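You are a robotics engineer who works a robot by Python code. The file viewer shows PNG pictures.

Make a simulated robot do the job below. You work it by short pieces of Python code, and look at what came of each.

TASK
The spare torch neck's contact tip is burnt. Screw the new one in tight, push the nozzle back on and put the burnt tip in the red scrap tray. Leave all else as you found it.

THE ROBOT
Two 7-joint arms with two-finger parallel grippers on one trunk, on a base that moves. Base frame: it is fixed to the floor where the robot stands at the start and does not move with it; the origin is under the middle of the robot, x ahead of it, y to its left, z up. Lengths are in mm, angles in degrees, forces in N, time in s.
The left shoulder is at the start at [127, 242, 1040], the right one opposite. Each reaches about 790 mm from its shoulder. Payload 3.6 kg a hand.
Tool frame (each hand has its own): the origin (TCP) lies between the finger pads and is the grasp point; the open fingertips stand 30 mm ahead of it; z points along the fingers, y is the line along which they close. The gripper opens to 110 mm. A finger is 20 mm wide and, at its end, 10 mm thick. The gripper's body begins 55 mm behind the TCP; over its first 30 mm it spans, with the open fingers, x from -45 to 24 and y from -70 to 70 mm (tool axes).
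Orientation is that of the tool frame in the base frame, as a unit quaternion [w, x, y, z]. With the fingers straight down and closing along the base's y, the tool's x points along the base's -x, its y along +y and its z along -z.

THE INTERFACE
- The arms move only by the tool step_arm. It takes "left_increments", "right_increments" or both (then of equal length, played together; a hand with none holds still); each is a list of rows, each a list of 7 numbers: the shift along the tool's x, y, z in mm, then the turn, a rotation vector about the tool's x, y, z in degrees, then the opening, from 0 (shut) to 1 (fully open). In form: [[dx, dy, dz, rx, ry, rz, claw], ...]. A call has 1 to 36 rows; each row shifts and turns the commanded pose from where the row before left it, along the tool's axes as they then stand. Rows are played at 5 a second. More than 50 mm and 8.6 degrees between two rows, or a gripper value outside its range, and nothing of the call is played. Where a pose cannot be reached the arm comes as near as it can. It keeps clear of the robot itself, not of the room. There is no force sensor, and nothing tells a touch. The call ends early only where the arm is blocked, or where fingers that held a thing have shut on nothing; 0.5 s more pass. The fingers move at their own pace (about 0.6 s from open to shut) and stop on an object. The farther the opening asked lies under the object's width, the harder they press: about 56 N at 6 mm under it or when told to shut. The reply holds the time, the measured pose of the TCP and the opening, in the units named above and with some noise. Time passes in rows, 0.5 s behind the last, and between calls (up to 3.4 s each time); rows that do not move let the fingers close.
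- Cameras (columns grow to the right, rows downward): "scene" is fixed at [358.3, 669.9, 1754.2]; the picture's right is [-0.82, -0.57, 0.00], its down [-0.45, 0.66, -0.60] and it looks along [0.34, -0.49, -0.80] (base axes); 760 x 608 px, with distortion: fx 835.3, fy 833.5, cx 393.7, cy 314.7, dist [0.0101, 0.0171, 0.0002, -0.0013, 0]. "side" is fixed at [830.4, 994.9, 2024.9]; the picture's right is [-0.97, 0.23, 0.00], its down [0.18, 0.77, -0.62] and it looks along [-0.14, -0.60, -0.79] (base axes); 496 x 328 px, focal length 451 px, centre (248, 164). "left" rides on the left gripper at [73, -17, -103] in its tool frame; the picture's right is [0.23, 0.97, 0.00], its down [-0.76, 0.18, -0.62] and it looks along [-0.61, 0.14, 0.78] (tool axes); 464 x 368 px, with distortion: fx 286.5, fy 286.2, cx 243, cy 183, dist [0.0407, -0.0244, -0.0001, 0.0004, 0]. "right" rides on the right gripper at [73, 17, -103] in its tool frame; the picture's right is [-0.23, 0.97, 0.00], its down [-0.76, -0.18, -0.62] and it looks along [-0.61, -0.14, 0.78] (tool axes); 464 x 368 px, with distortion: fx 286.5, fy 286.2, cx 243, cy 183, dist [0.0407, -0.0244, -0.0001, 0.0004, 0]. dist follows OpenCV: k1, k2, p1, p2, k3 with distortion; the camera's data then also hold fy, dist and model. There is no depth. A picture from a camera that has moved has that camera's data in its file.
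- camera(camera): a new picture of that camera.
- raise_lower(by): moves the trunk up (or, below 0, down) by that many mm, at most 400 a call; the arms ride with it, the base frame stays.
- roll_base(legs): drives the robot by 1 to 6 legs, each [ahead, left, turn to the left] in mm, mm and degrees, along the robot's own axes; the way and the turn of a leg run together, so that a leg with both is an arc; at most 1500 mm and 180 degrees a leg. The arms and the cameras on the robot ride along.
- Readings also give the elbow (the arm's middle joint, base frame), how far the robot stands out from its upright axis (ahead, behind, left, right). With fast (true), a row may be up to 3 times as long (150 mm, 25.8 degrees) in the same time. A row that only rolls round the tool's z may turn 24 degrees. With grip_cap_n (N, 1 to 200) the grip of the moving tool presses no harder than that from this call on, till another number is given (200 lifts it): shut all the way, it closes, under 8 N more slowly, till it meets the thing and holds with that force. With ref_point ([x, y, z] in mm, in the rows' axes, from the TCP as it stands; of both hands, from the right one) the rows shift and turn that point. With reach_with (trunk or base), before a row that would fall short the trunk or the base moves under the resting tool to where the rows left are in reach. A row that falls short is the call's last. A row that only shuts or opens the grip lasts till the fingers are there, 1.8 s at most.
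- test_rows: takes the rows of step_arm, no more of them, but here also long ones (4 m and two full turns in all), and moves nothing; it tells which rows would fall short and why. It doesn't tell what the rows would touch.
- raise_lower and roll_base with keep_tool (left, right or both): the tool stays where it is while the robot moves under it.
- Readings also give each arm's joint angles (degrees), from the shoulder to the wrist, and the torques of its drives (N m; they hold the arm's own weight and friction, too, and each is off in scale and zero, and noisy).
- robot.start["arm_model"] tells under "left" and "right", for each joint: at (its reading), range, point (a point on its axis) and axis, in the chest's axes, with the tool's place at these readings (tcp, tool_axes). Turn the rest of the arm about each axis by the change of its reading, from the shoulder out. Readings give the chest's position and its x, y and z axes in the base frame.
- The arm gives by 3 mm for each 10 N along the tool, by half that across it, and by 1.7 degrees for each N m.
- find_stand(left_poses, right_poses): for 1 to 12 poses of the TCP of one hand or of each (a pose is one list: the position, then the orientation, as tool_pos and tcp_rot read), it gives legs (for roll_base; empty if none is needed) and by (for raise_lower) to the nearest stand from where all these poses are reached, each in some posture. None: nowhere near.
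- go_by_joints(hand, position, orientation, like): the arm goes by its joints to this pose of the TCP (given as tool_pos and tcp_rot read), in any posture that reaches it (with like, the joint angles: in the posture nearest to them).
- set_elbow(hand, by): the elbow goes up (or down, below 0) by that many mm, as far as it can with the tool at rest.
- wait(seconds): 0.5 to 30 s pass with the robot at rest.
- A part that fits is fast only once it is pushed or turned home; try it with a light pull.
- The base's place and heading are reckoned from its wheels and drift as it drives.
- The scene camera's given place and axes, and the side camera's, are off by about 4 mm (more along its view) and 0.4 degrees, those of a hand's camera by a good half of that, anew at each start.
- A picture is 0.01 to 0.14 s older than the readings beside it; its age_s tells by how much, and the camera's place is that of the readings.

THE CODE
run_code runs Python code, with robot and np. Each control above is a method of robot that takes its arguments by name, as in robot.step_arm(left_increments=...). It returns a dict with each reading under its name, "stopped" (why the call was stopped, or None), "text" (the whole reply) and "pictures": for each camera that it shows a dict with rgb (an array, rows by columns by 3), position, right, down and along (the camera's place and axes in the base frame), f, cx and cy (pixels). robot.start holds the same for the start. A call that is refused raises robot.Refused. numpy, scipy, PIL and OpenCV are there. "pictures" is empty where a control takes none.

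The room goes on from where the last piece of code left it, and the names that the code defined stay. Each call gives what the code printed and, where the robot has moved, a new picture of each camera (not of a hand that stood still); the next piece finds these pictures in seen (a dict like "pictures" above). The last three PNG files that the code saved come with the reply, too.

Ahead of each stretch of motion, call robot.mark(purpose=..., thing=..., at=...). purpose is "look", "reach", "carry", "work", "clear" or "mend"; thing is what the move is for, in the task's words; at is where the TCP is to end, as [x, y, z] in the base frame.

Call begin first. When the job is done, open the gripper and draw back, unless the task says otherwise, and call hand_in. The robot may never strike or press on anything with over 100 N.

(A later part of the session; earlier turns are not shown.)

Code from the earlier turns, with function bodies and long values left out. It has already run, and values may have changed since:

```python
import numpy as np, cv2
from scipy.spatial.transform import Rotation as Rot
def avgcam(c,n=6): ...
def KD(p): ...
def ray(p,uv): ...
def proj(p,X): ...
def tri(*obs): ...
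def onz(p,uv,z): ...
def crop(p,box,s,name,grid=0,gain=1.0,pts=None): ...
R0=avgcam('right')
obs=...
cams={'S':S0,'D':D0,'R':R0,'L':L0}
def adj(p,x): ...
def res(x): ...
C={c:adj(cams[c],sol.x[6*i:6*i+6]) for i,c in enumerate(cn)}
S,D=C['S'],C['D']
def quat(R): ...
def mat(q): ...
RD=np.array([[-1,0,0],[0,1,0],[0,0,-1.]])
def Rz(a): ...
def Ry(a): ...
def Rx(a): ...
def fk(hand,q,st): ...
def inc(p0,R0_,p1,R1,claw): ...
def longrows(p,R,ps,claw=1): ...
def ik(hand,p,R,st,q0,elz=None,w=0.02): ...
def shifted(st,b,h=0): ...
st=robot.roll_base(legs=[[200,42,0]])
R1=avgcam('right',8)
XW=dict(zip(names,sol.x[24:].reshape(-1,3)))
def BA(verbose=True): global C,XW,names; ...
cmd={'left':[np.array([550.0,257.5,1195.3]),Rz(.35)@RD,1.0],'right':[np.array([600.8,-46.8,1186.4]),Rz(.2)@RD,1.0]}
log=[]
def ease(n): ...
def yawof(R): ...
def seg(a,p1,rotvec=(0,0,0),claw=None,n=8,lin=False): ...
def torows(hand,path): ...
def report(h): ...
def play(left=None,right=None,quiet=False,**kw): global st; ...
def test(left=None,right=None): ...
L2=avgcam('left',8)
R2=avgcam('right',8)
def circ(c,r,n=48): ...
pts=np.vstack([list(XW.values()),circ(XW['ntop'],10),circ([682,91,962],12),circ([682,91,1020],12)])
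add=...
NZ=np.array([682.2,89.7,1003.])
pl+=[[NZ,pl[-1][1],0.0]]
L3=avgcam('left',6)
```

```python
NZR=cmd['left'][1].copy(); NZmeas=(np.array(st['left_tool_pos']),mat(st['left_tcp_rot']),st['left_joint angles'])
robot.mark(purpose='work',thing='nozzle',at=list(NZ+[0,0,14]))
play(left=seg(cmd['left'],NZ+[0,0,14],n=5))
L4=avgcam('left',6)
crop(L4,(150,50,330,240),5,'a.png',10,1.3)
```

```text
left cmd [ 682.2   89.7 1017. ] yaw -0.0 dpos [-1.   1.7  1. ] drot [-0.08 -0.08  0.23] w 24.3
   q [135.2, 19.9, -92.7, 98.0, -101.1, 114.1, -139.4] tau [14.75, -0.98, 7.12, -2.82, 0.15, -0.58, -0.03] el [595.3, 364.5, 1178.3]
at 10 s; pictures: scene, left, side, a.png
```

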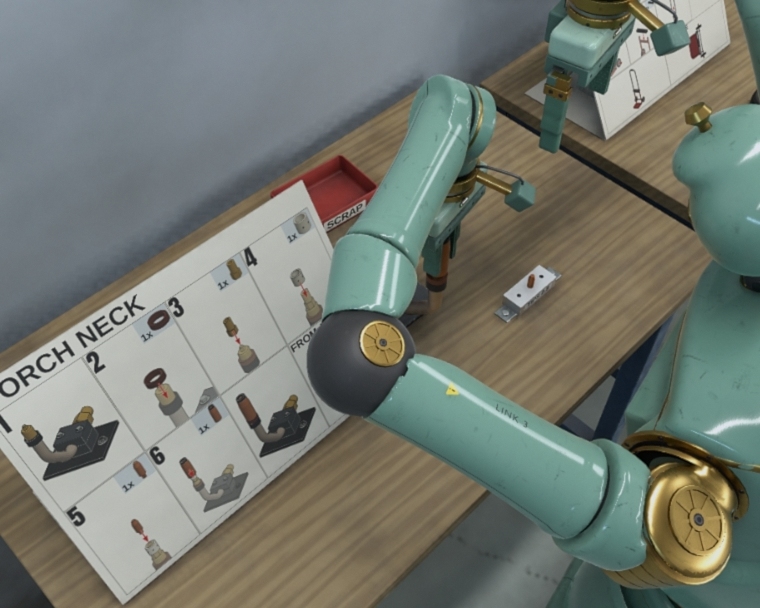

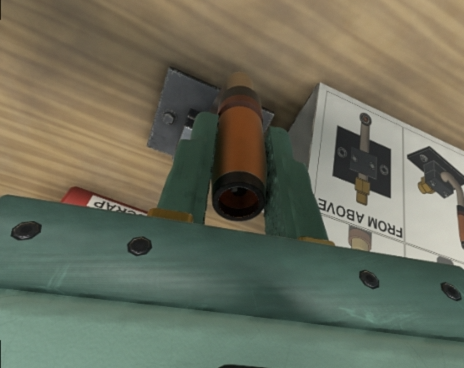

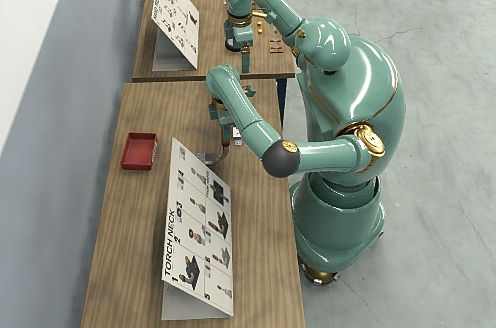

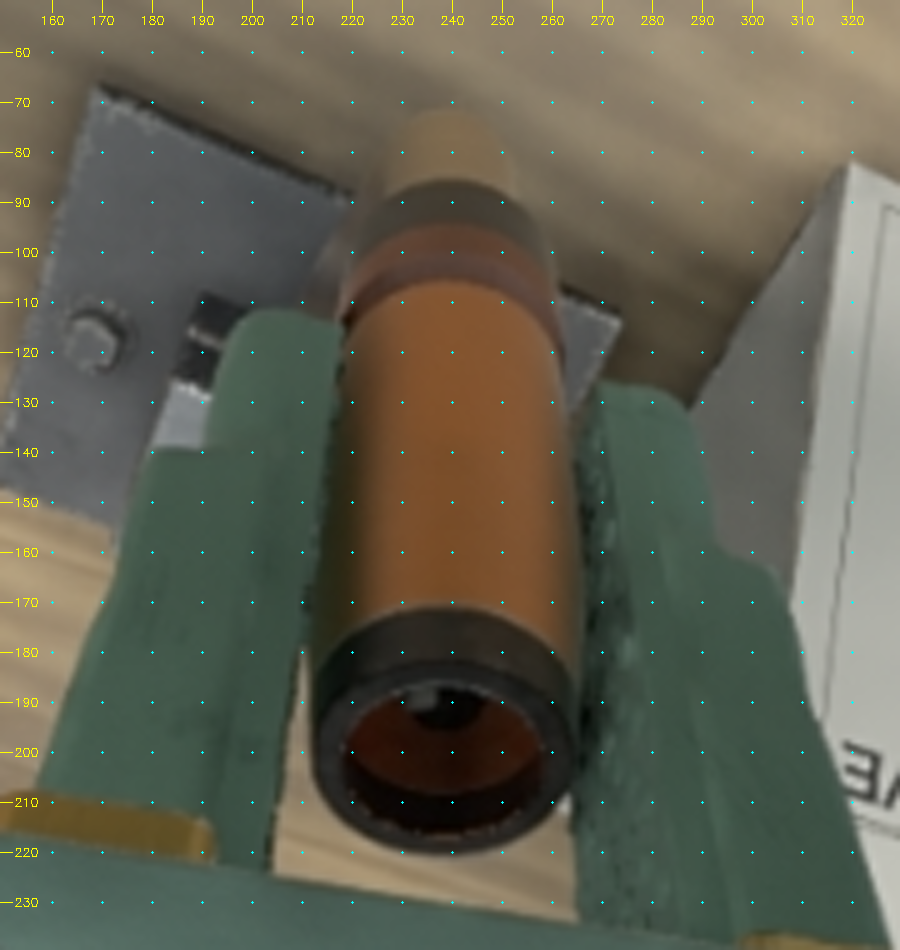

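```python
robot.mark(purpose='work',thing='nozzle',at=list(NZ+[0,0,36]))
play(left=seg(cmd['left'],NZ+[0,0,36],n=6))
L5=avgcam('left',6);R5=avgcam('right',6);S5=avgcam('scene',4)
crop(L5,(150,50,330,240),5,'a.png',10,1.3)
crop(R5,(330,50,464,170),7,'b.png',10,1.3)
crop(S5,(400,200,490,320),7,'c.png',10,1.4)
```

```text
left cmd [ 682.2   89.7 1039. ] yaw -0.0 dpos [-1.1 -0.7  1.9] drot [-0.19 -0.19  0.11] w 24.6
   q [137.8, 19.3, -92.4, 95.4, -99.9, 116.4, -142.2] tau [14.81, 0.61, 6.75, -3.11, 0.05, -0.23, 0.01] el [590.1, 364.3, 1192.1]
at 12 s; pictures: scene, left, side, a.png, b.png, c.png
```

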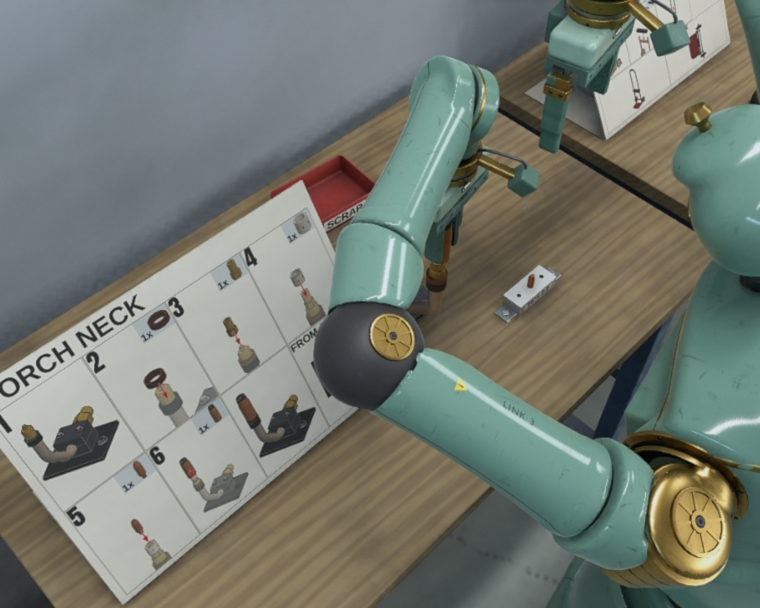

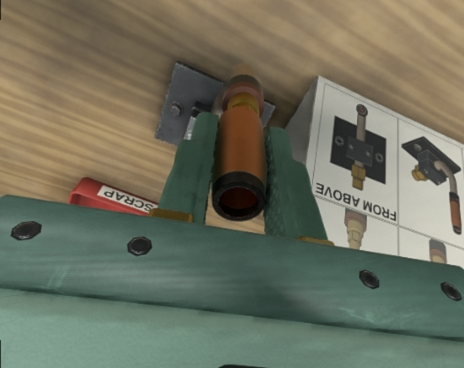

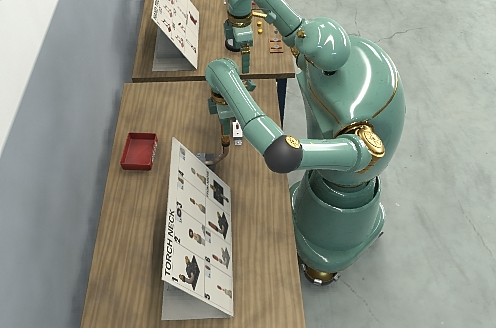

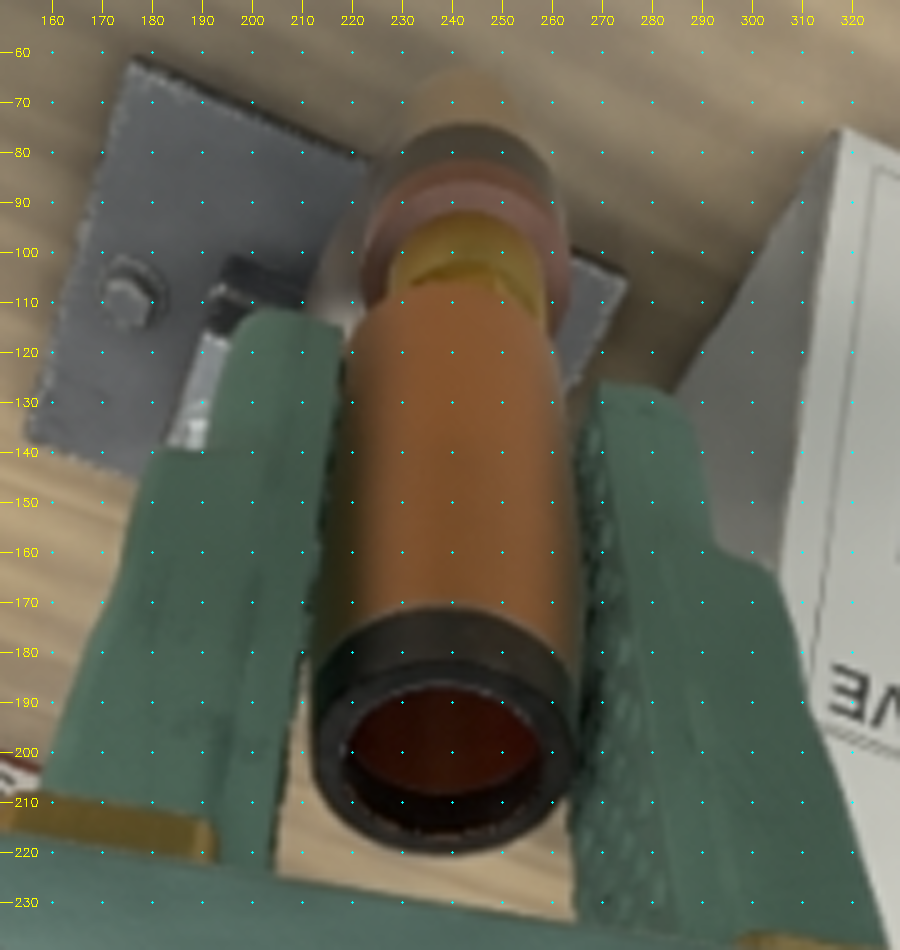

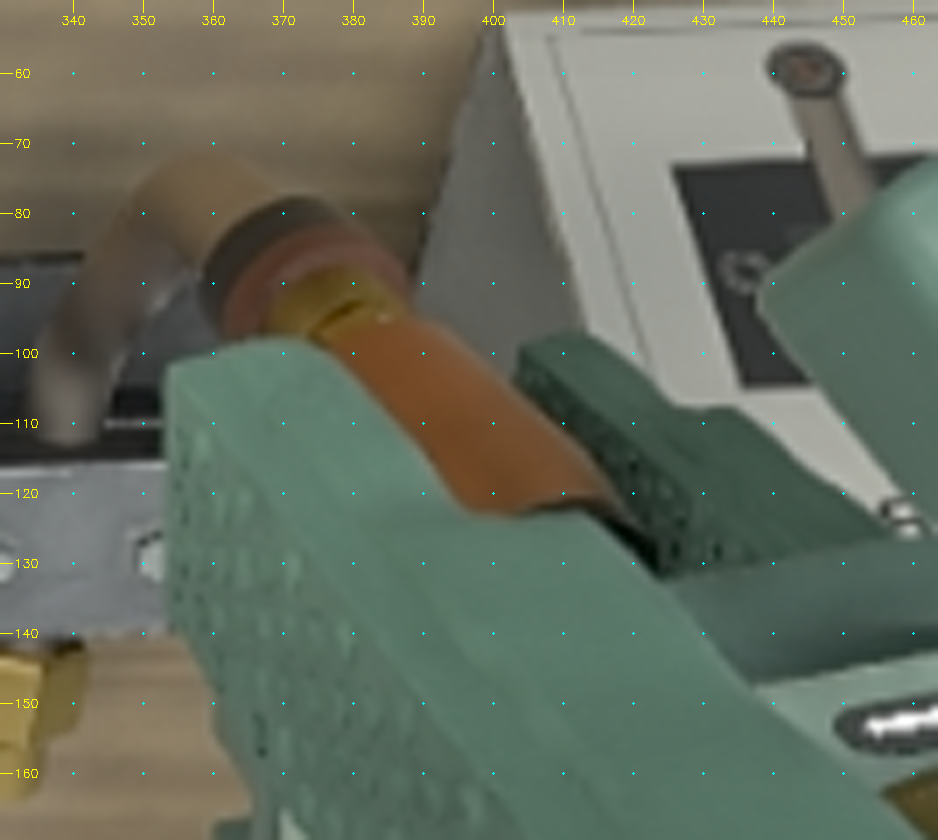

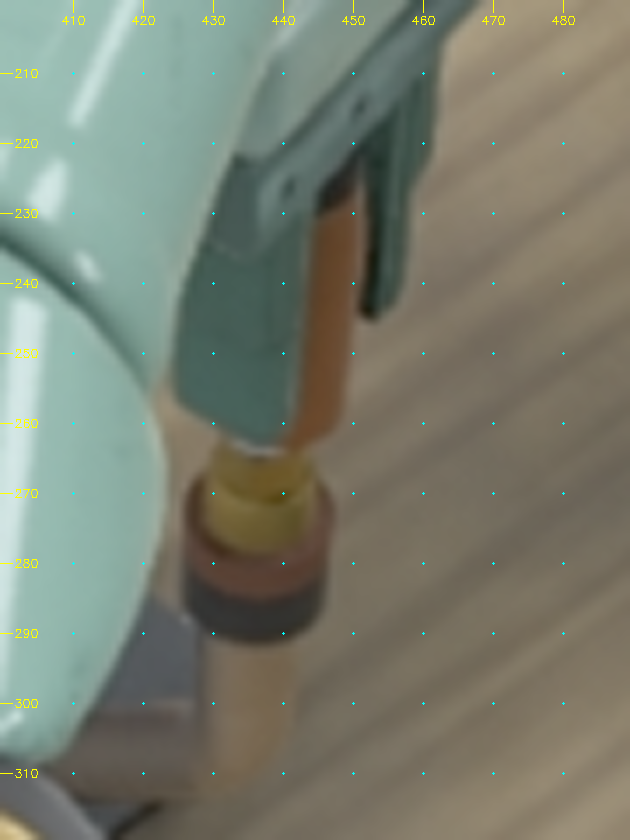

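```python
# hand camera mounts in tool axes
def mount(p,pos,q):
    R=mat(q);return R.T@(p['position']-np.array(pos)),R.T@np.array([p['right'],p['down'],p['along']]).T
ML=mount(L5,st['left_tool_pos'],st['left_tcp_rot']);MR=mount(R5,st['right_tool_pos'],st['right_tcp_rot'])
print(ML,MR)
def vcam(p,M,pos,R):
    q=dict(p);q['position']=np.array(pos)+R@M[0];A=R@M[1];q['right'],q['down'],q['along']=A.T;return q
def segdist(a,b,c,d):
    s=np.linspace(0,1,60)[:,None];A=a+(b-a)*s;B=c+(d-c)*s
    return np.min(np.linalg.norm(A[:,None]-B[None],axis=2))
T=np.array([682.5,89.6,1010.])
out=[]
for yaw in(-45,-30,-15,0):
  for tilt in(25,35,45):
   for az in (-90,-60,-30):
    Rt=Rot.from_rotvec(np.radians(tilt)*np.array([np.sin(np.radians(az)),-np.cos(np.radians(az)),0])).as_matrix()
    R=Rt@Rz(yaw)@RD
    for p in [(x,y,z) for x in(570,600,630,660) for y in(200,230,260) for z in(980,1010,1040)]:
        p=np.array(p,float);v=vcam(L5,ML,p,R);u=proj(v,[T,T+[0,0,25]])
        if not(25<u[0,0]<150 and u[1,1]<195 and u[0,1]>20):continue
        body=np.array([p+R@np.array([x,y,z]) for x in(-45,24) for y in(-70,0,70) for z in(-55,-100)])
        cl=np.min(np.linalg.norm(body[:,:2]-T[:2],axis=1))
        if cl<135:continue
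        w=p-190*R[:,2]
        d=segdist(S['position'],T,p-40*R[:,2],w)
        if d<85:continue
        out.append((round(np.degrees(Rot.from_matrix(R@RD.T).magnitude())),yaw,tilt,az,p,R,u[0].round(),round(cl),round(d),round(np.linalg.norm(v['position']-T))))
out.sort(key=lambda o:o[0]+o[-1]/5)
print(len(out))
for o in out[:25]:
    print(o[:5],o[6:],ik('left',o[4],o[5],st,st['left_joint angles']))
```

```text
(array([  72.51965478,  -17.65958194, -102.80159938]), array([[ 0.2271434 , -0.76379358, -0.6041935 ],
       [ 0.97385313,  0.17613032,  0.14345156],
       [-0.00321598, -0.62098455,  0.78385183]])) (array([  71.64308428,   16.48628617, -104.15685692]), array([[-0.22799514, -0.76024339, -0.60840092],
       [ 0.97369581, -0.17874489, -0.1417316 ],
       [-0.0009521 , -0.62462244,  0.7808842 ]]))
149
(25, 0, 25, -30, array([ 570.,  260., 1040.])) (array([ 35., 145.]), 149, 89, 295) (array([ 143. ,   69.3,  -80.2,  142.9,  -99.6,  106.1, -135.5]), 0.0, array([ 432.,  567., 1123.]))
(35, 0, 35, -90, array([ 660.,  260., 1010.])) (array([35., 75.]), 146, 135, 253) (array([ 125. ,   67.8,  -86.3,  115.8,  -80.5,   92.6, -157.1]), 0.0, array([ 461.,  563., 1085.]))
(35, 0, 35, -60, array([ 660.,  260., 1040.])) (array([57., 36.]), 141, 99, 256) (array([ 130.8,   70.7,  -83.4,  125. ,  -91. ,   87.2, -147.1]), 0.0, array([ 441.,  570., 1094.]))
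(35, 0, 35, -60, array([ 630.,  260., 1010.])) (array([35., 93.]), 144, 114, 262) (array([ 131.2,   76.2,  -86.7,  133.8,  -91.2,   82.5, -143.2]), 0.0, array([ 416.,  581., 1082.]))
(35, 0, 35, -90, array([ 630.,  260., 1010.])) (array([ 44., 115.]), 145, 131, 266) (array([ 127.3,   71.7,  -87. ,  122.2,  -79. ,   91.4, -154.1]), 0.0, array([ 441.,  572., 1083.]))
(35, 0, 35, -90, array([ 660.,  260., 1040.])) (array([78., 69.]), 146, 119, 266) (array([ 127.6,   66.1,  -84.1,  113.1,  -80.1,   97.4, -157.5]), 0.0, array([ 466.,  559., 1095.]))
(35, 0, 35, -60, array([ 630.,  260., 1040.])) (array([72., 74.]), 144, 95, 272) (array([ 133.4,   74.2,  -83.4,  130.7,  -89.3,   87.5, -144.4]), 0.0, array([ 423.,  577., 1092.]))
(35, 0, 35, -30, array([ 570.,  230., 1010.])) (array([ 70., 157.]), 141, 129, 276) (array([ 131.7,   65.2,  -74.3,  144. , -104.6,  100.2, -128.5]), 30.3, array([ 463.,  556., 1111.]))
(35, 0, 35, -90, array([ 630.,  260., 1040.])) (array([ 83., 106.]), 145, 114, 278) (array([ 129.7,   69.9,  -84.3,  119.4,  -78.3,   96.2, -154.3]), 0.0, array([ 447.,  568., 1093.]))
(35, 0, 35, -30, array([ 600.,  260., 1040.])) (array([41., 92.]), 145, 98, 278) (array([ 140.2,   73.3,  -81.3,  144. , -104.9,   95.5, -133.5]), 0.4, array([ 419.,  576., 1106.]))
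(38, -15, 35, -90, array([ 660.,  260., 1010.])) (array([ 60., 124.]), 137, 135, 264) (array([ 125. ,   67.8,  -86.3,  115.8,  -80.5,   92.6, -172.1]), 0.0, array([ 461.,  563., 1085.]))
(35, 0, 35, -90, array([ 600.,  260., 1010.])) (array([ 51., 149.]), 149, 126, 281) (array([ 129.9,   75.5,  -87.6,  128.3,  -77.4,   90.7, -151.3]), 0.0, array([ 421.,  580., 1081.]))
(35, 0, 35, -60, array([ 600.,  260., 1010.])) (array([ 52., 123.]), 153, 119, 281) (array([ 134.3,   79.9,  -86.9,  139.3,  -89.7,   83.1, -140.9]), 0.0, array([ 397.,  587., 1078.]))
(35, 0, 35, -60, array([ 570.,  230., 1010.])) (array([ 90., 166.]), 143, 115, 282) (array([ 131.7,   75.9,  -80.4,  144. ,  -89. ,   83.1, -131.7]), 6.3, array([ 416.,  581., 1086.]))
(38, -15, 35, -60, array([630., 260., 980.])) (array([ 34., 167.]), 140, 133, 268) (array([ 128.7,   77.9,  -90.3,  136.3,  -93.8,   77.6, -157. ]), 0.0, array([ 411.,  584., 1073.]))
(38, -15, 35, -90, array([630., 260., 980.])) (array([ 38., 176.]), 140, 148, 269) (array([ 124.8,   73.1,  -89.8,  124.5,  -80.1,   86.7, -169. ]), 0.0, array([ 436.,  575., 1075.]))
(35, 0, 35, -30, array([ 570.,  230., 1040.])) (array([ 92., 129.]), 141, 112, 284) (array([ 137.7,   65.2,  -73.8,  144. , -102.1,  100.9, -127.4]), 16.6, array([ 454.,  557., 1125.]))
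(38, -15, 35, -60, array([ 630.,  260., 1010.])) (array([ 65., 140.]), 140, 114, 273) (array([ 131.2,   76.2,  -86.7,  133.8,  -91.2,   82.5, -158.2]), 0.0, array([ 416.,  581., 1082.]))
(38, -15, 35, -90, array([ 660.,  260., 1040.])) (array([ 96., 110.]), 137, 119, 275) (array([ 127.6,   66.1,  -84.1,  113.1,  -80.1,   97.4, -172.5]), 0.0, array([ 466.,  559., 1095.]))
(35, 0, 35, -60, array([ 600.,  260., 1040.])) (array([ 84., 105.]), 153, 99, 290) (array([ 136.4,   77.6,  -83.1,  136. ,  -87.3,   88. , -142. ]), 0.0, array([ 405.,  583., 1088.]))
(38, -15, 35, -90, array([ 630.,  260., 1010.])) (array([ 76., 157.]), 140, 131, 276) (array([ 127.3,   71.7,  -87. ,  122.2,  -79. ,   91.4, -169.1]), 0.0, array([ 441.,  572., 1083.]))
(35, 0, 35, -60, array([ 570.,  230., 1040.])) (array([118., 146.]), 143, 96, 291) (array([ 136.5,   74.6,  -78.9,  142.2,  -86.4,   85.9, -131.2]), 0.0, array([ 417.,  578., 1098.]))
(35, 0, 35, -90, array([ 600.,  260., 1040.])) (array([ 87., 138.]), 149, 109, 293) (array([ 132.1,   73.6,  -84.4,  125.3,  -76.2,   95.4, -151.4]), 0.0, array([ 428.,  576., 1090.]))
(35, 0, 35, -30, array([ 570.,  260., 1010.])) (array([ 37., 142.]), 163, 138, 293) (array([ 131.2,   74.1,  -74.1,  144. , -102.2,   99.6, -137.2]), 28.9, array([ 423.,  577., 1092.]))
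(35, 0, 35, -60, array([570., 260., 980.])) (array([ 34., 169.]), 167, 151, 295) (array([ 129.1,   84.1,  -85.3,  144. ,  -89.4,   82. , -141.9]), 11.4, array([ 379.,  592., 1064.]))
at 12 s; pictures: none, as the robot has not moved
```

```python
def sm(t):
    t=np.clip(t,0,1);return t*t*(3-2*t)
p0,R0_,c0=cmd['left'];PK=np.array([660,260,1022.])
pl=[]
for i in range(1,16):
    up=sm(i/6);s=sm((i-5)/10);dn=sm((i-7)/8)
    p=p0+np.r_[(PK-p0)[:2]*s,(1098-p0[2])*up+(PK[2]-1098)*dn]
    pl.append([p,Rx(-35*s)@R0_,0.0])
r=test(left=pl);print(r)
if 'every' in r:
    robot.mark(purpose='carry',thing='nozzle',at=list(PK))
    play(left=pl)
    L6=avgcam('left',8);R6=avgcam('right',6);S6=avgcam('scene',8)
    u=proj(L6,T)[0].astype(int);print(u)
    crop(L6,(0,20,140,160),8,'a.png',10,1.3)
    crop(R6,(340,60,430,140),10,'b.png',10,1.3)
    crop(S6,(410,225,465,300),13,'c.png',10,1.4)
```

```text
every row is in reach
left cmd [ 660.  260. 1022.] yaw 0.1 dpos [-3.1 -1.1  0.8] drot [-0.1  -0.14  0.24] w 24.6
   q [120.3, 67.2, -77.8, 116.2, -83.1, 96.7, -155.3] tau [11.22, -2.17, 6.53, -1.39, 0.3, -0.15, 0.06] el [467.6, 562.6, 1078.3]
[56 74]
at 15 s; pictures: scene, left, side, a.png, b.png, c.png
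```

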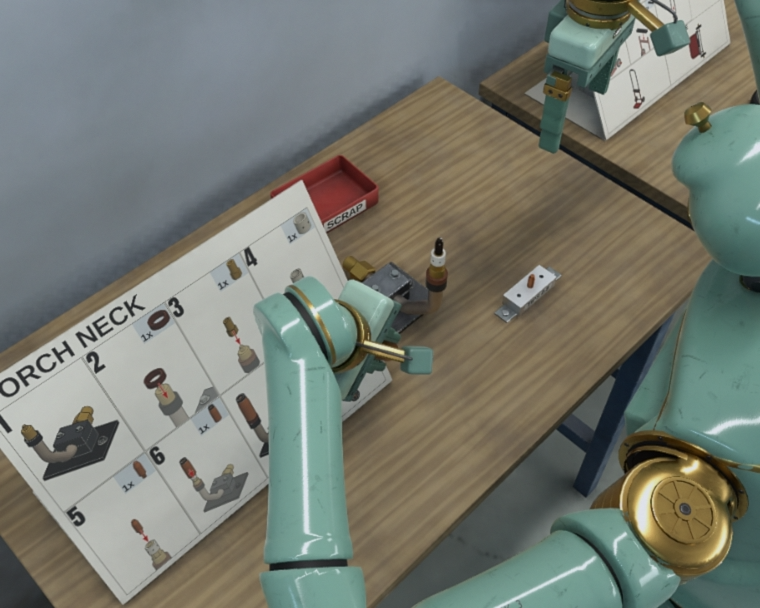

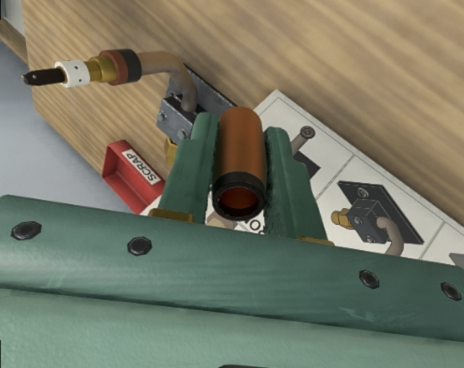

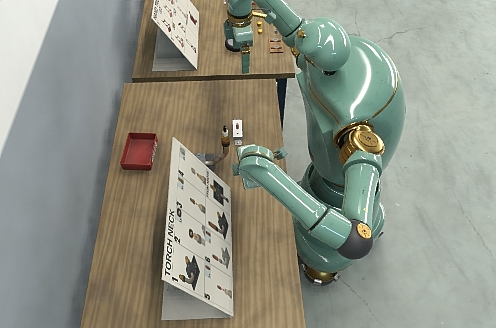

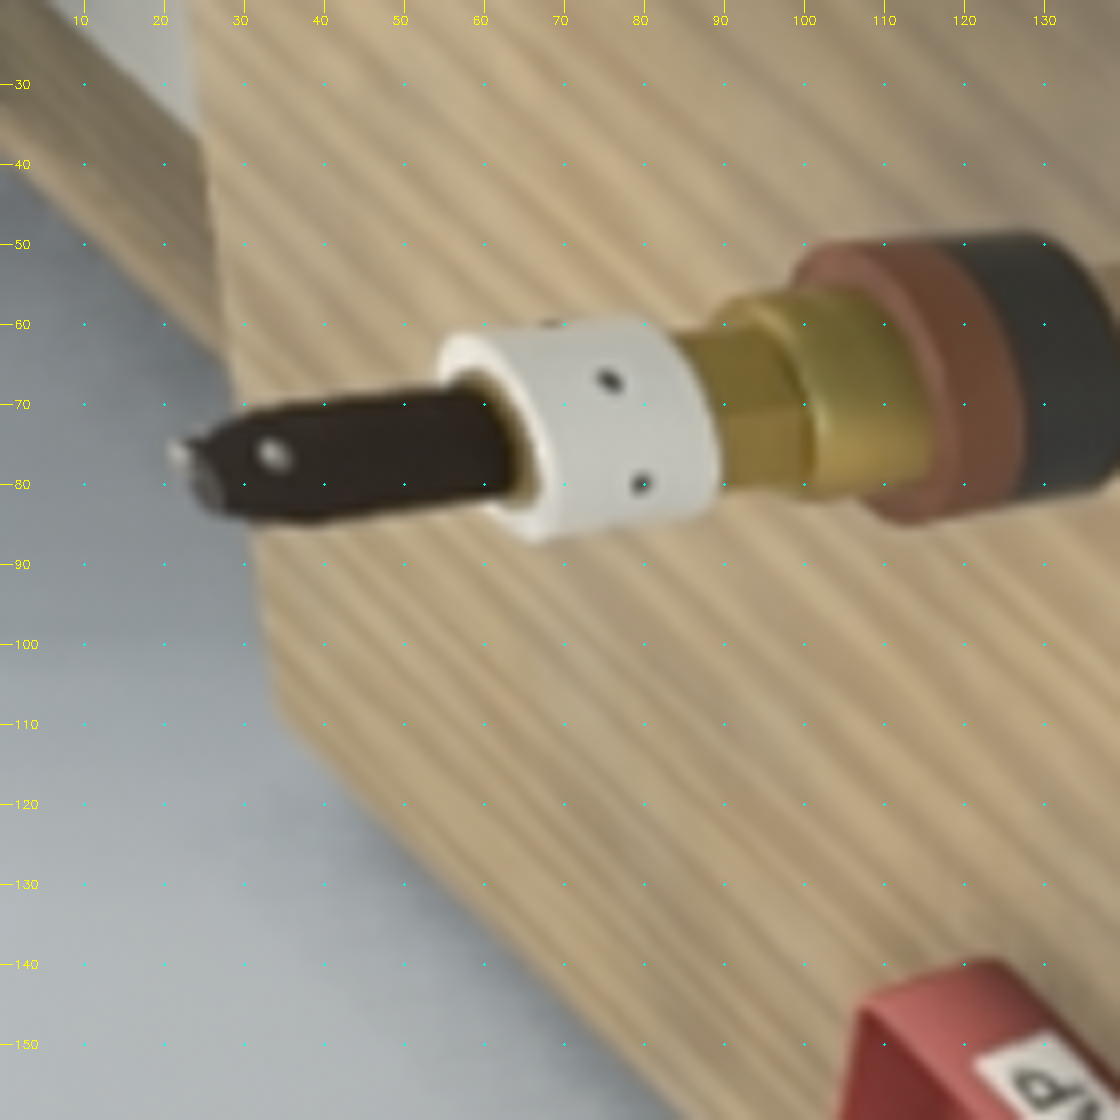

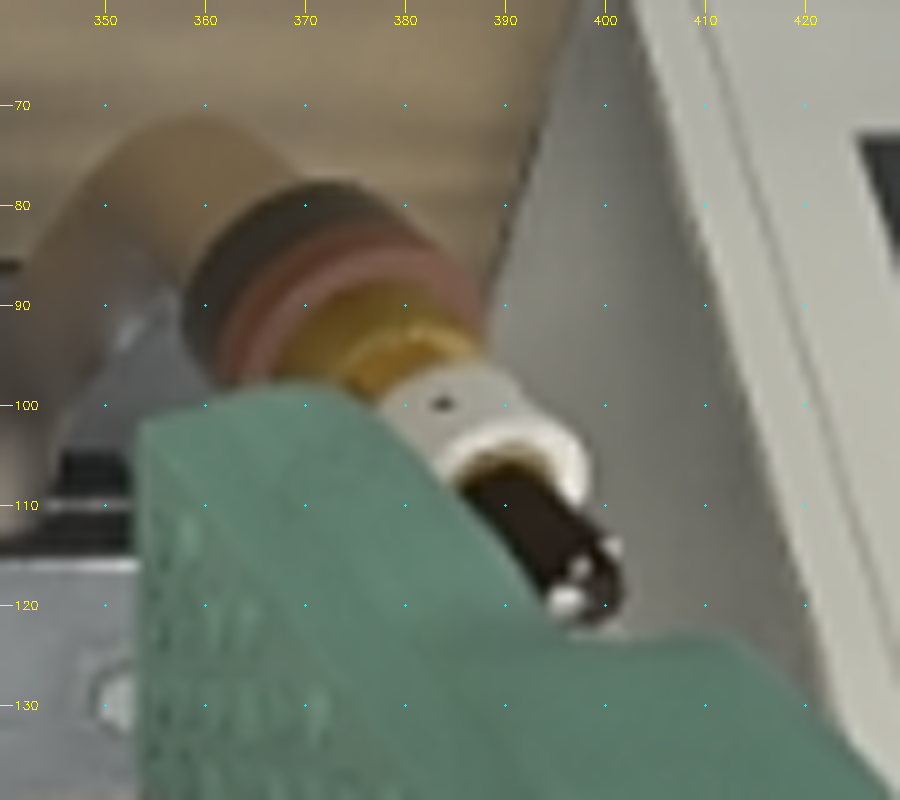

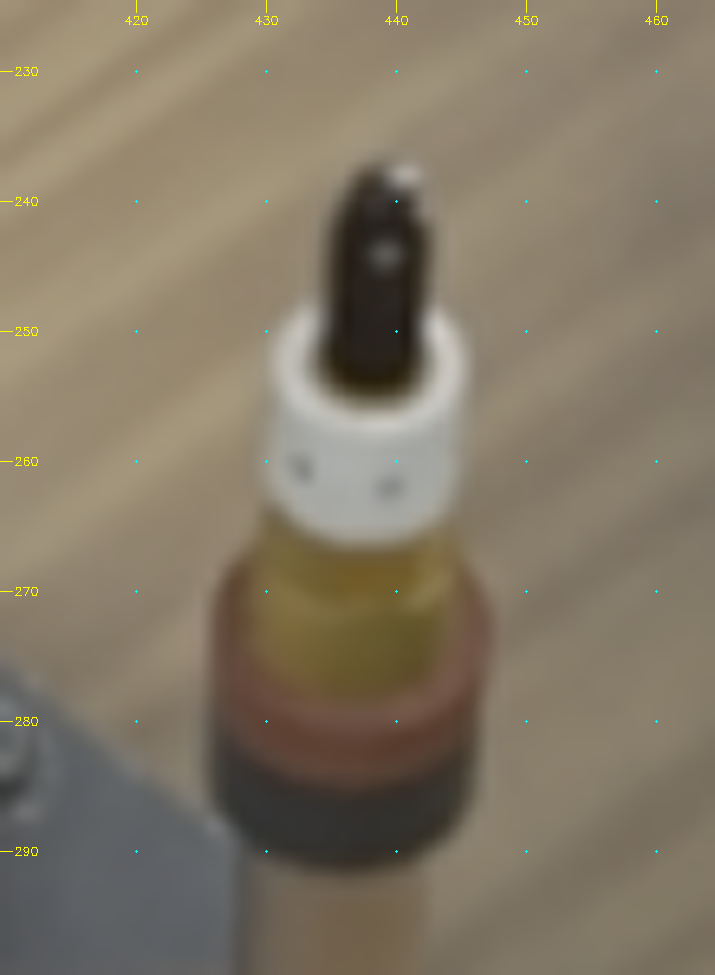

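```python
print(st['text'])
print('diff top',tri((L6,(61.2,74.2)),(R6,(391.2,108.3)),(C['S'],(438,252.3))))
print('tip top',tri((L6,(24.8,80)),(R6,(398.8,118.5)),(C['S'],(438.7,239.3))))
print('diff top',tri((L6,(61.2,74.2)),(C['R1'],(391.2,108.3)),(C['S'],(438,252.3))))
print('ring top',tri((L6,(108,67.2)),(C['R1'],(375.5,94.8)),(C['S'],(436.7,273.3))))
for c,s in log:
    print(np.round(fk('left',s['left_joint angles'],s)[0]-s['left_tool_pos'],1),s['right_tool_pos'],s['chest position'],s['robot x, y, heading'])
def shift(a,b,box):
    x0,y0,x1,y1=box
    A=a['f32'][y0:y1,x0:x1].mean(2).astype(np.float32);B=b['f32'][y0:y1,x0:x1].mean(2).astype(np.float32)
    W=np.eye(2,3,dtype=np.float32)
    cc,W=cv2.findTransformECC(A,B,W,cv2.MOTION_TRANSLATION,(3,100,1e-6),None,3)
    return W[:,2].round(2),round(cc,3)
print(shift(R1,R6,(190,15,290,60)),shift(R1,R2,(190,15,290,60)),shift(R1,R5,(190,15,290,60)))
```

```text
time_s: 15.0
left_tool_pos: [656.9, 258.9, 1022.8]
left_tcp_rot: [0.003, -0.002, 0.954, -0.301]
left_width: 24.6
left_joint angles: [120.3, 67.2, -77.8, 116.2, -83.1, 96.7, -155.3]
left_joint torques: [11.22, -2.17, 6.53, -1.39, 0.3, -0.15, 0.06]
left_elbow: [467.6, 562.6, 1078.3]
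right_tool_pos: [601.1, -45.4, 1184.7]
right_tcp_rot: [-0.001, -0.002, 1.0, 0.0]
right_width: 110.1
right_joint angles: [157.3, 24.5, -88.5, 91.9, -94.7, 138.3, -156.6]
right_joint torques: [7.12, -0.28, 3.96, -3.43, -0.06, 0.01, 0.06]
right_elbow: [515.9, -302.1, 1267.5]
left joints allow a turn about the tool's z of: [10.0, -330.0]
trunk travel left (down, up): [-159.0, 604.0]
robot x, y, heading: [200.3, 46.1, 0.3]
stands out: [512.0, 314.0, 588.0, 406.0]
chest position: [306.2, 42.9, 1045.2]
chest axes: [[0.9534, 0.0029, -0.3017], [-0.0031, 1.0, -0.0001], [0.3017, 0.0011, 0.9534]]
diff top (array([ 683.5,   90.3, 1008.8]), [2.3, 2.1, 1.0])
tip top (array([ 684.2,   89.1, 1031.2]), [1.4, 1.5, 0.3])
diff top (array([ 682.8,   90.6, 1008.7]), [1.8, 1.0, 1.3])
ring top (array([683.1,  89.2, 969.6]), [1.4, 1.0, 0.5])
[-0.3  1.   0.8] [601.0, -47.1, 1186.3] [308.0, 43.8, 1046.3] [200.3, 46.1, 0.3]
[-0.8  1.9  2.1] [600.7, -45.2, 1185.8] [308.4, 44.4, 1046.7] [200.3, 46.1, 0.3]
[-1.1 -0.1 -0.4] [601.2, -44.0, 1186.5] [308.1, 44.7, 1045.1] [200.3, 46.1, 0.3]
[-2.3 -0.1 -0.6] [601.2, -45.2, 1184.6] [306.3, 43.0, 1045.2] [200.3, 46.0, 0.3]
[-2.3 -1.2  0.6] [601.1, -45.4, 1184.7] [306.2, 42.9, 1045.2] [200.3, 46.1, 0.3]
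(array([-0.21,  0.04], dtype=float32), 0.998) (array([-0.08, -0.01], dtype=float32), 0.998) (array([-0.19, -0.01], dtype=float32), 0.997)
at 15 s; pictures: none, as the robot has not moved
```

```python
cmd['right'][0]=np.array([601.0,-45.7,1185.8])
def trap(n,k=3):
    v=np.minimum(1,np.minimum(np.arange(1,n+1),np.arange(n,0,-1))/k);return np.cumsum(v)/v.sum()
p0,R0_,c0=cmd['right'];HV=np.array([683,89.7,1072.])
n=17
pr=[[p0+(HV-p0)*np.array([sm((i+1)/15),sm((i+1)/15),sm((i+1)/n)]),Rz(-305.2*s)@R0_,1+(0.22-1)*sm((i+1)/10)] for i,s in enumerate(trap(n))]
r=test(right=pr);print(r)
if 'every' in r:
    robot.mark(purpose='reach',thing='burnt tip',at=list(HV))
    play(right=pr,fast=True);print(st['text'])
    L7=avgcam('left',6);R7=avgcam('right',8)
    crop(L7,(0,20,140,160),7,'a.png',10,1.3)
    crop(R7,(180,50,310,170),9,'b.png',10,1.3,proj(R7,[[683,89.7,z] for z in (969.6,1008.5,1031)]))
```

```text
every row is in reach
right cmd [ 683.    89.7 1072. ] yaw 55.0 dpos [-1.6 -0.2  0.3] drot [0.1  0.31 0.28] w 23.8
   q [127.0, -0.2, -71.7, 75.8, -132.1, 145.2, 149.2] tau [9.6, 1.3, 5.38, -1.26, -0.06, -0.03, 0.1] el [618.0, -169.5, 1152.8]
time_s: 19.5
left_tool_pos: [657.9, 258.1, 1021.9]
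left_tcp_rot: [0.002, -0.002, 0.954, -0.299]
left_width: 24.6
left_joint angles: [120.5, 67.1, -77.7, 116.1, -83.2, 96.9, -155.3]
left_joint torques: [10.68, -1.74, 6.6, -1.4, 0.38, -0.24, 0.03]
left_elbow: [467.6, 560.8, 1078.8]
right_tool_pos: [681.4, 89.5, 1072.3]
right_tcp_rot: [-0.002, -0.464, 0.886, 0.002]
right_width: 23.8
right_joint angles: [127.0, -0.2, -71.7, 75.8, -132.1, 145.2, 149.2]
right_joint torques: [9.6, 1.3, 5.38, -1.26, -0.06, -0.03, 0.1]
right_elbow: [618.0, -169.5, 1152.8]
right joints allow a turn about the tool's z of: [30.0, -330.0]
trunk travel left (down, up): [-159.0, 604.0]
robot x, y, heading: [200.3, 46.1, 0.3]
stands out: [543.0, 314.0, 588.0, 302.0]
chest position: [309.7, 44.1, 1044.5]
chest axes: [[0.9529, 0.0029, -0.3033], [-0.0031, 1.0, -0.0002], [0.3033, 0.0012, 0.9529]]
at 20 s; pictures: scene, right, side, a.png, b.png
```

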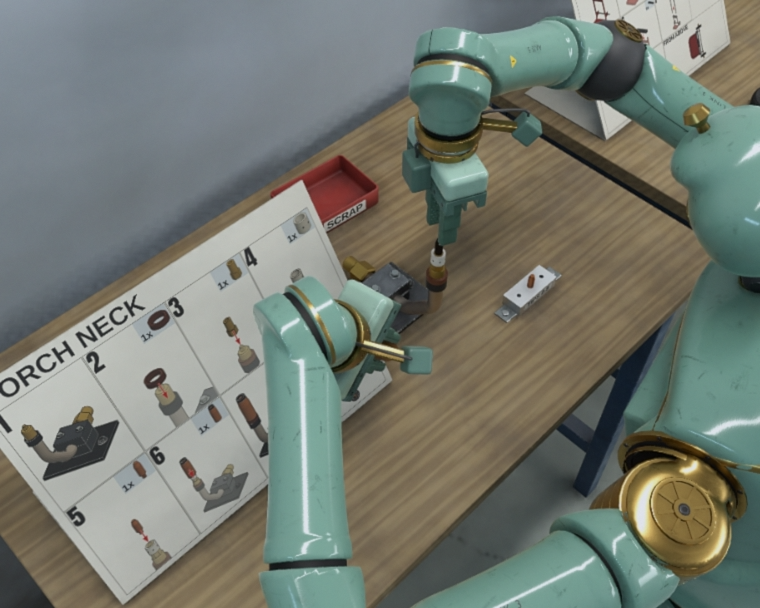

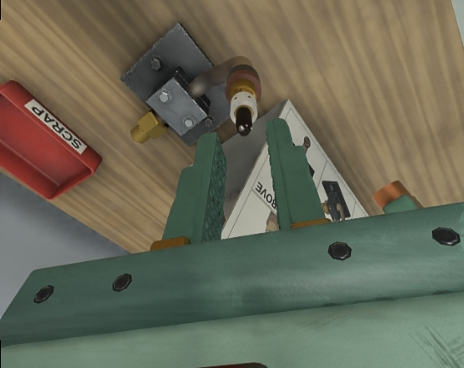

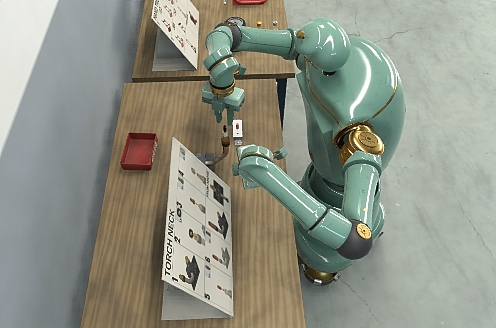

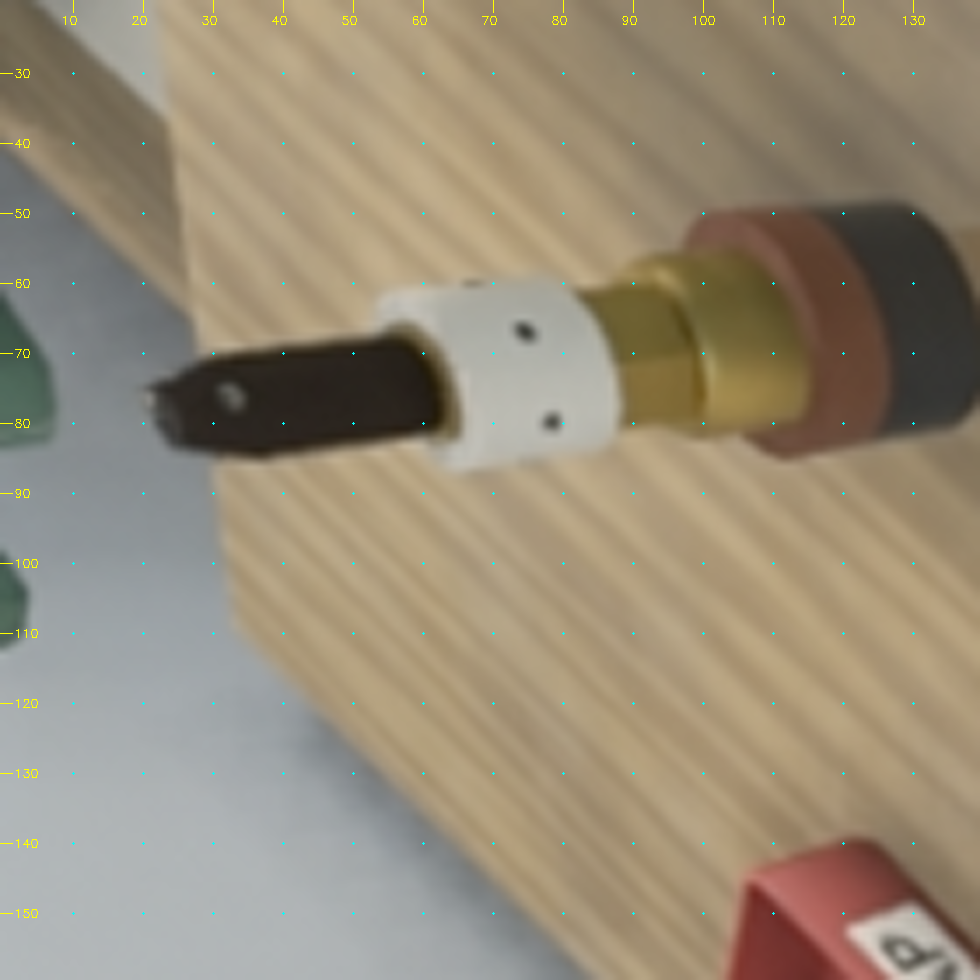

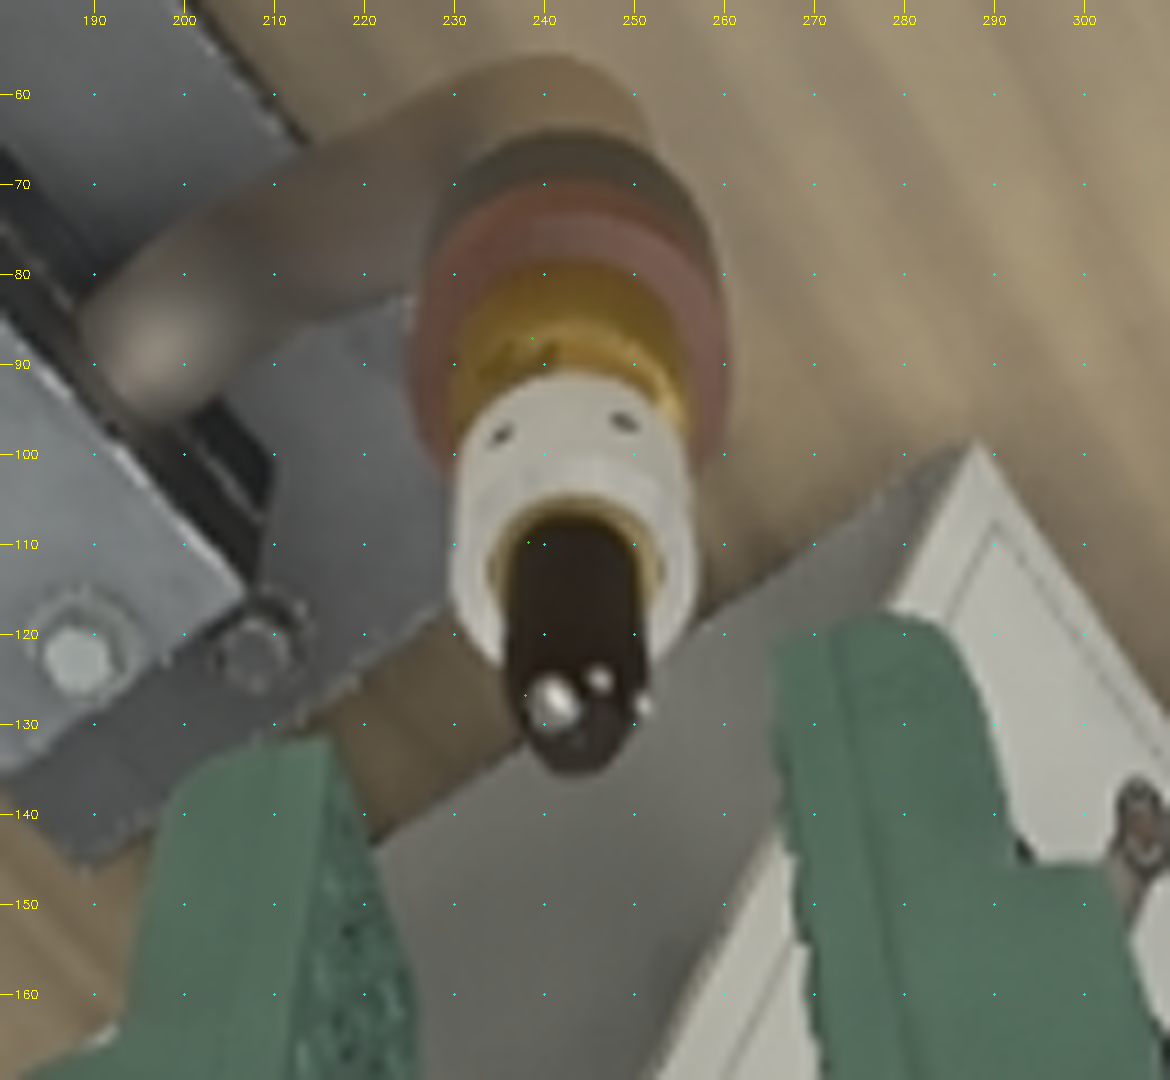

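```python
MR=mount(R7,st['right_tool_pos'],st['right_tcp_rot']);print(MR)
TR=vcam(R7,(np.array([73,17,-103.]),MR[1]),np.zeros(3),np.eye(3))
for w in(11.9,55):
    print(w,proj(TR,[[10,-w,30],[10,w,30],[-10,-w,30],[-10,w,30]]).round(1).tolist())
print(proj(TR,[[0,0,z] for z in(41,63.5,102.4)]).round(1))
print(onz(TR,(243.5,131),41),onz(TR,(243.3,113.3),63.5),onz(TR,(243,91),102.4))
fp=lambda w:[[x,s*w,z] for x in(-10,10) for s in(-1,1) for z in range(-20,31,5)]
crop(R1,(80,135,180,235),9,'a.png',10,1.5,proj(TR,fp(55)))
crop(R0,(335,85,435,205),9,'b.png',10,1.5,proj(TR,fp(55)))
crop(R7,(180,105,310,245),8,'c.png',10,1.5,proj(TR,fp(11.9)))
```

```text
(array([  71.67529581,   18.41907428, -103.88127682]), array([[-0.22724495, -0.76157347, -0.60688821],
       [ 0.9738088 , -0.17810946, -0.14110495],
       [-0.00052649, -0.62315662,  0.78212665]]))
11.9 [[215.7, 124.7], [261.6, 114.8], [226.1, 156.8], [268.6, 148.3]]
55 [[137.4, 141.3], [351.2, 95.1], [153.3, 171.0], [351.0, 131.9]]
[[242.9 127. ]
 [242.9 109.8]
 [242.9  86.8]]
[-2.5 -0.2 41. ] [-2.3 -0.3 63.5] [ -3.   -0.6 102.4]
at 20 s; pictures: a.png, b.png, c.png
```

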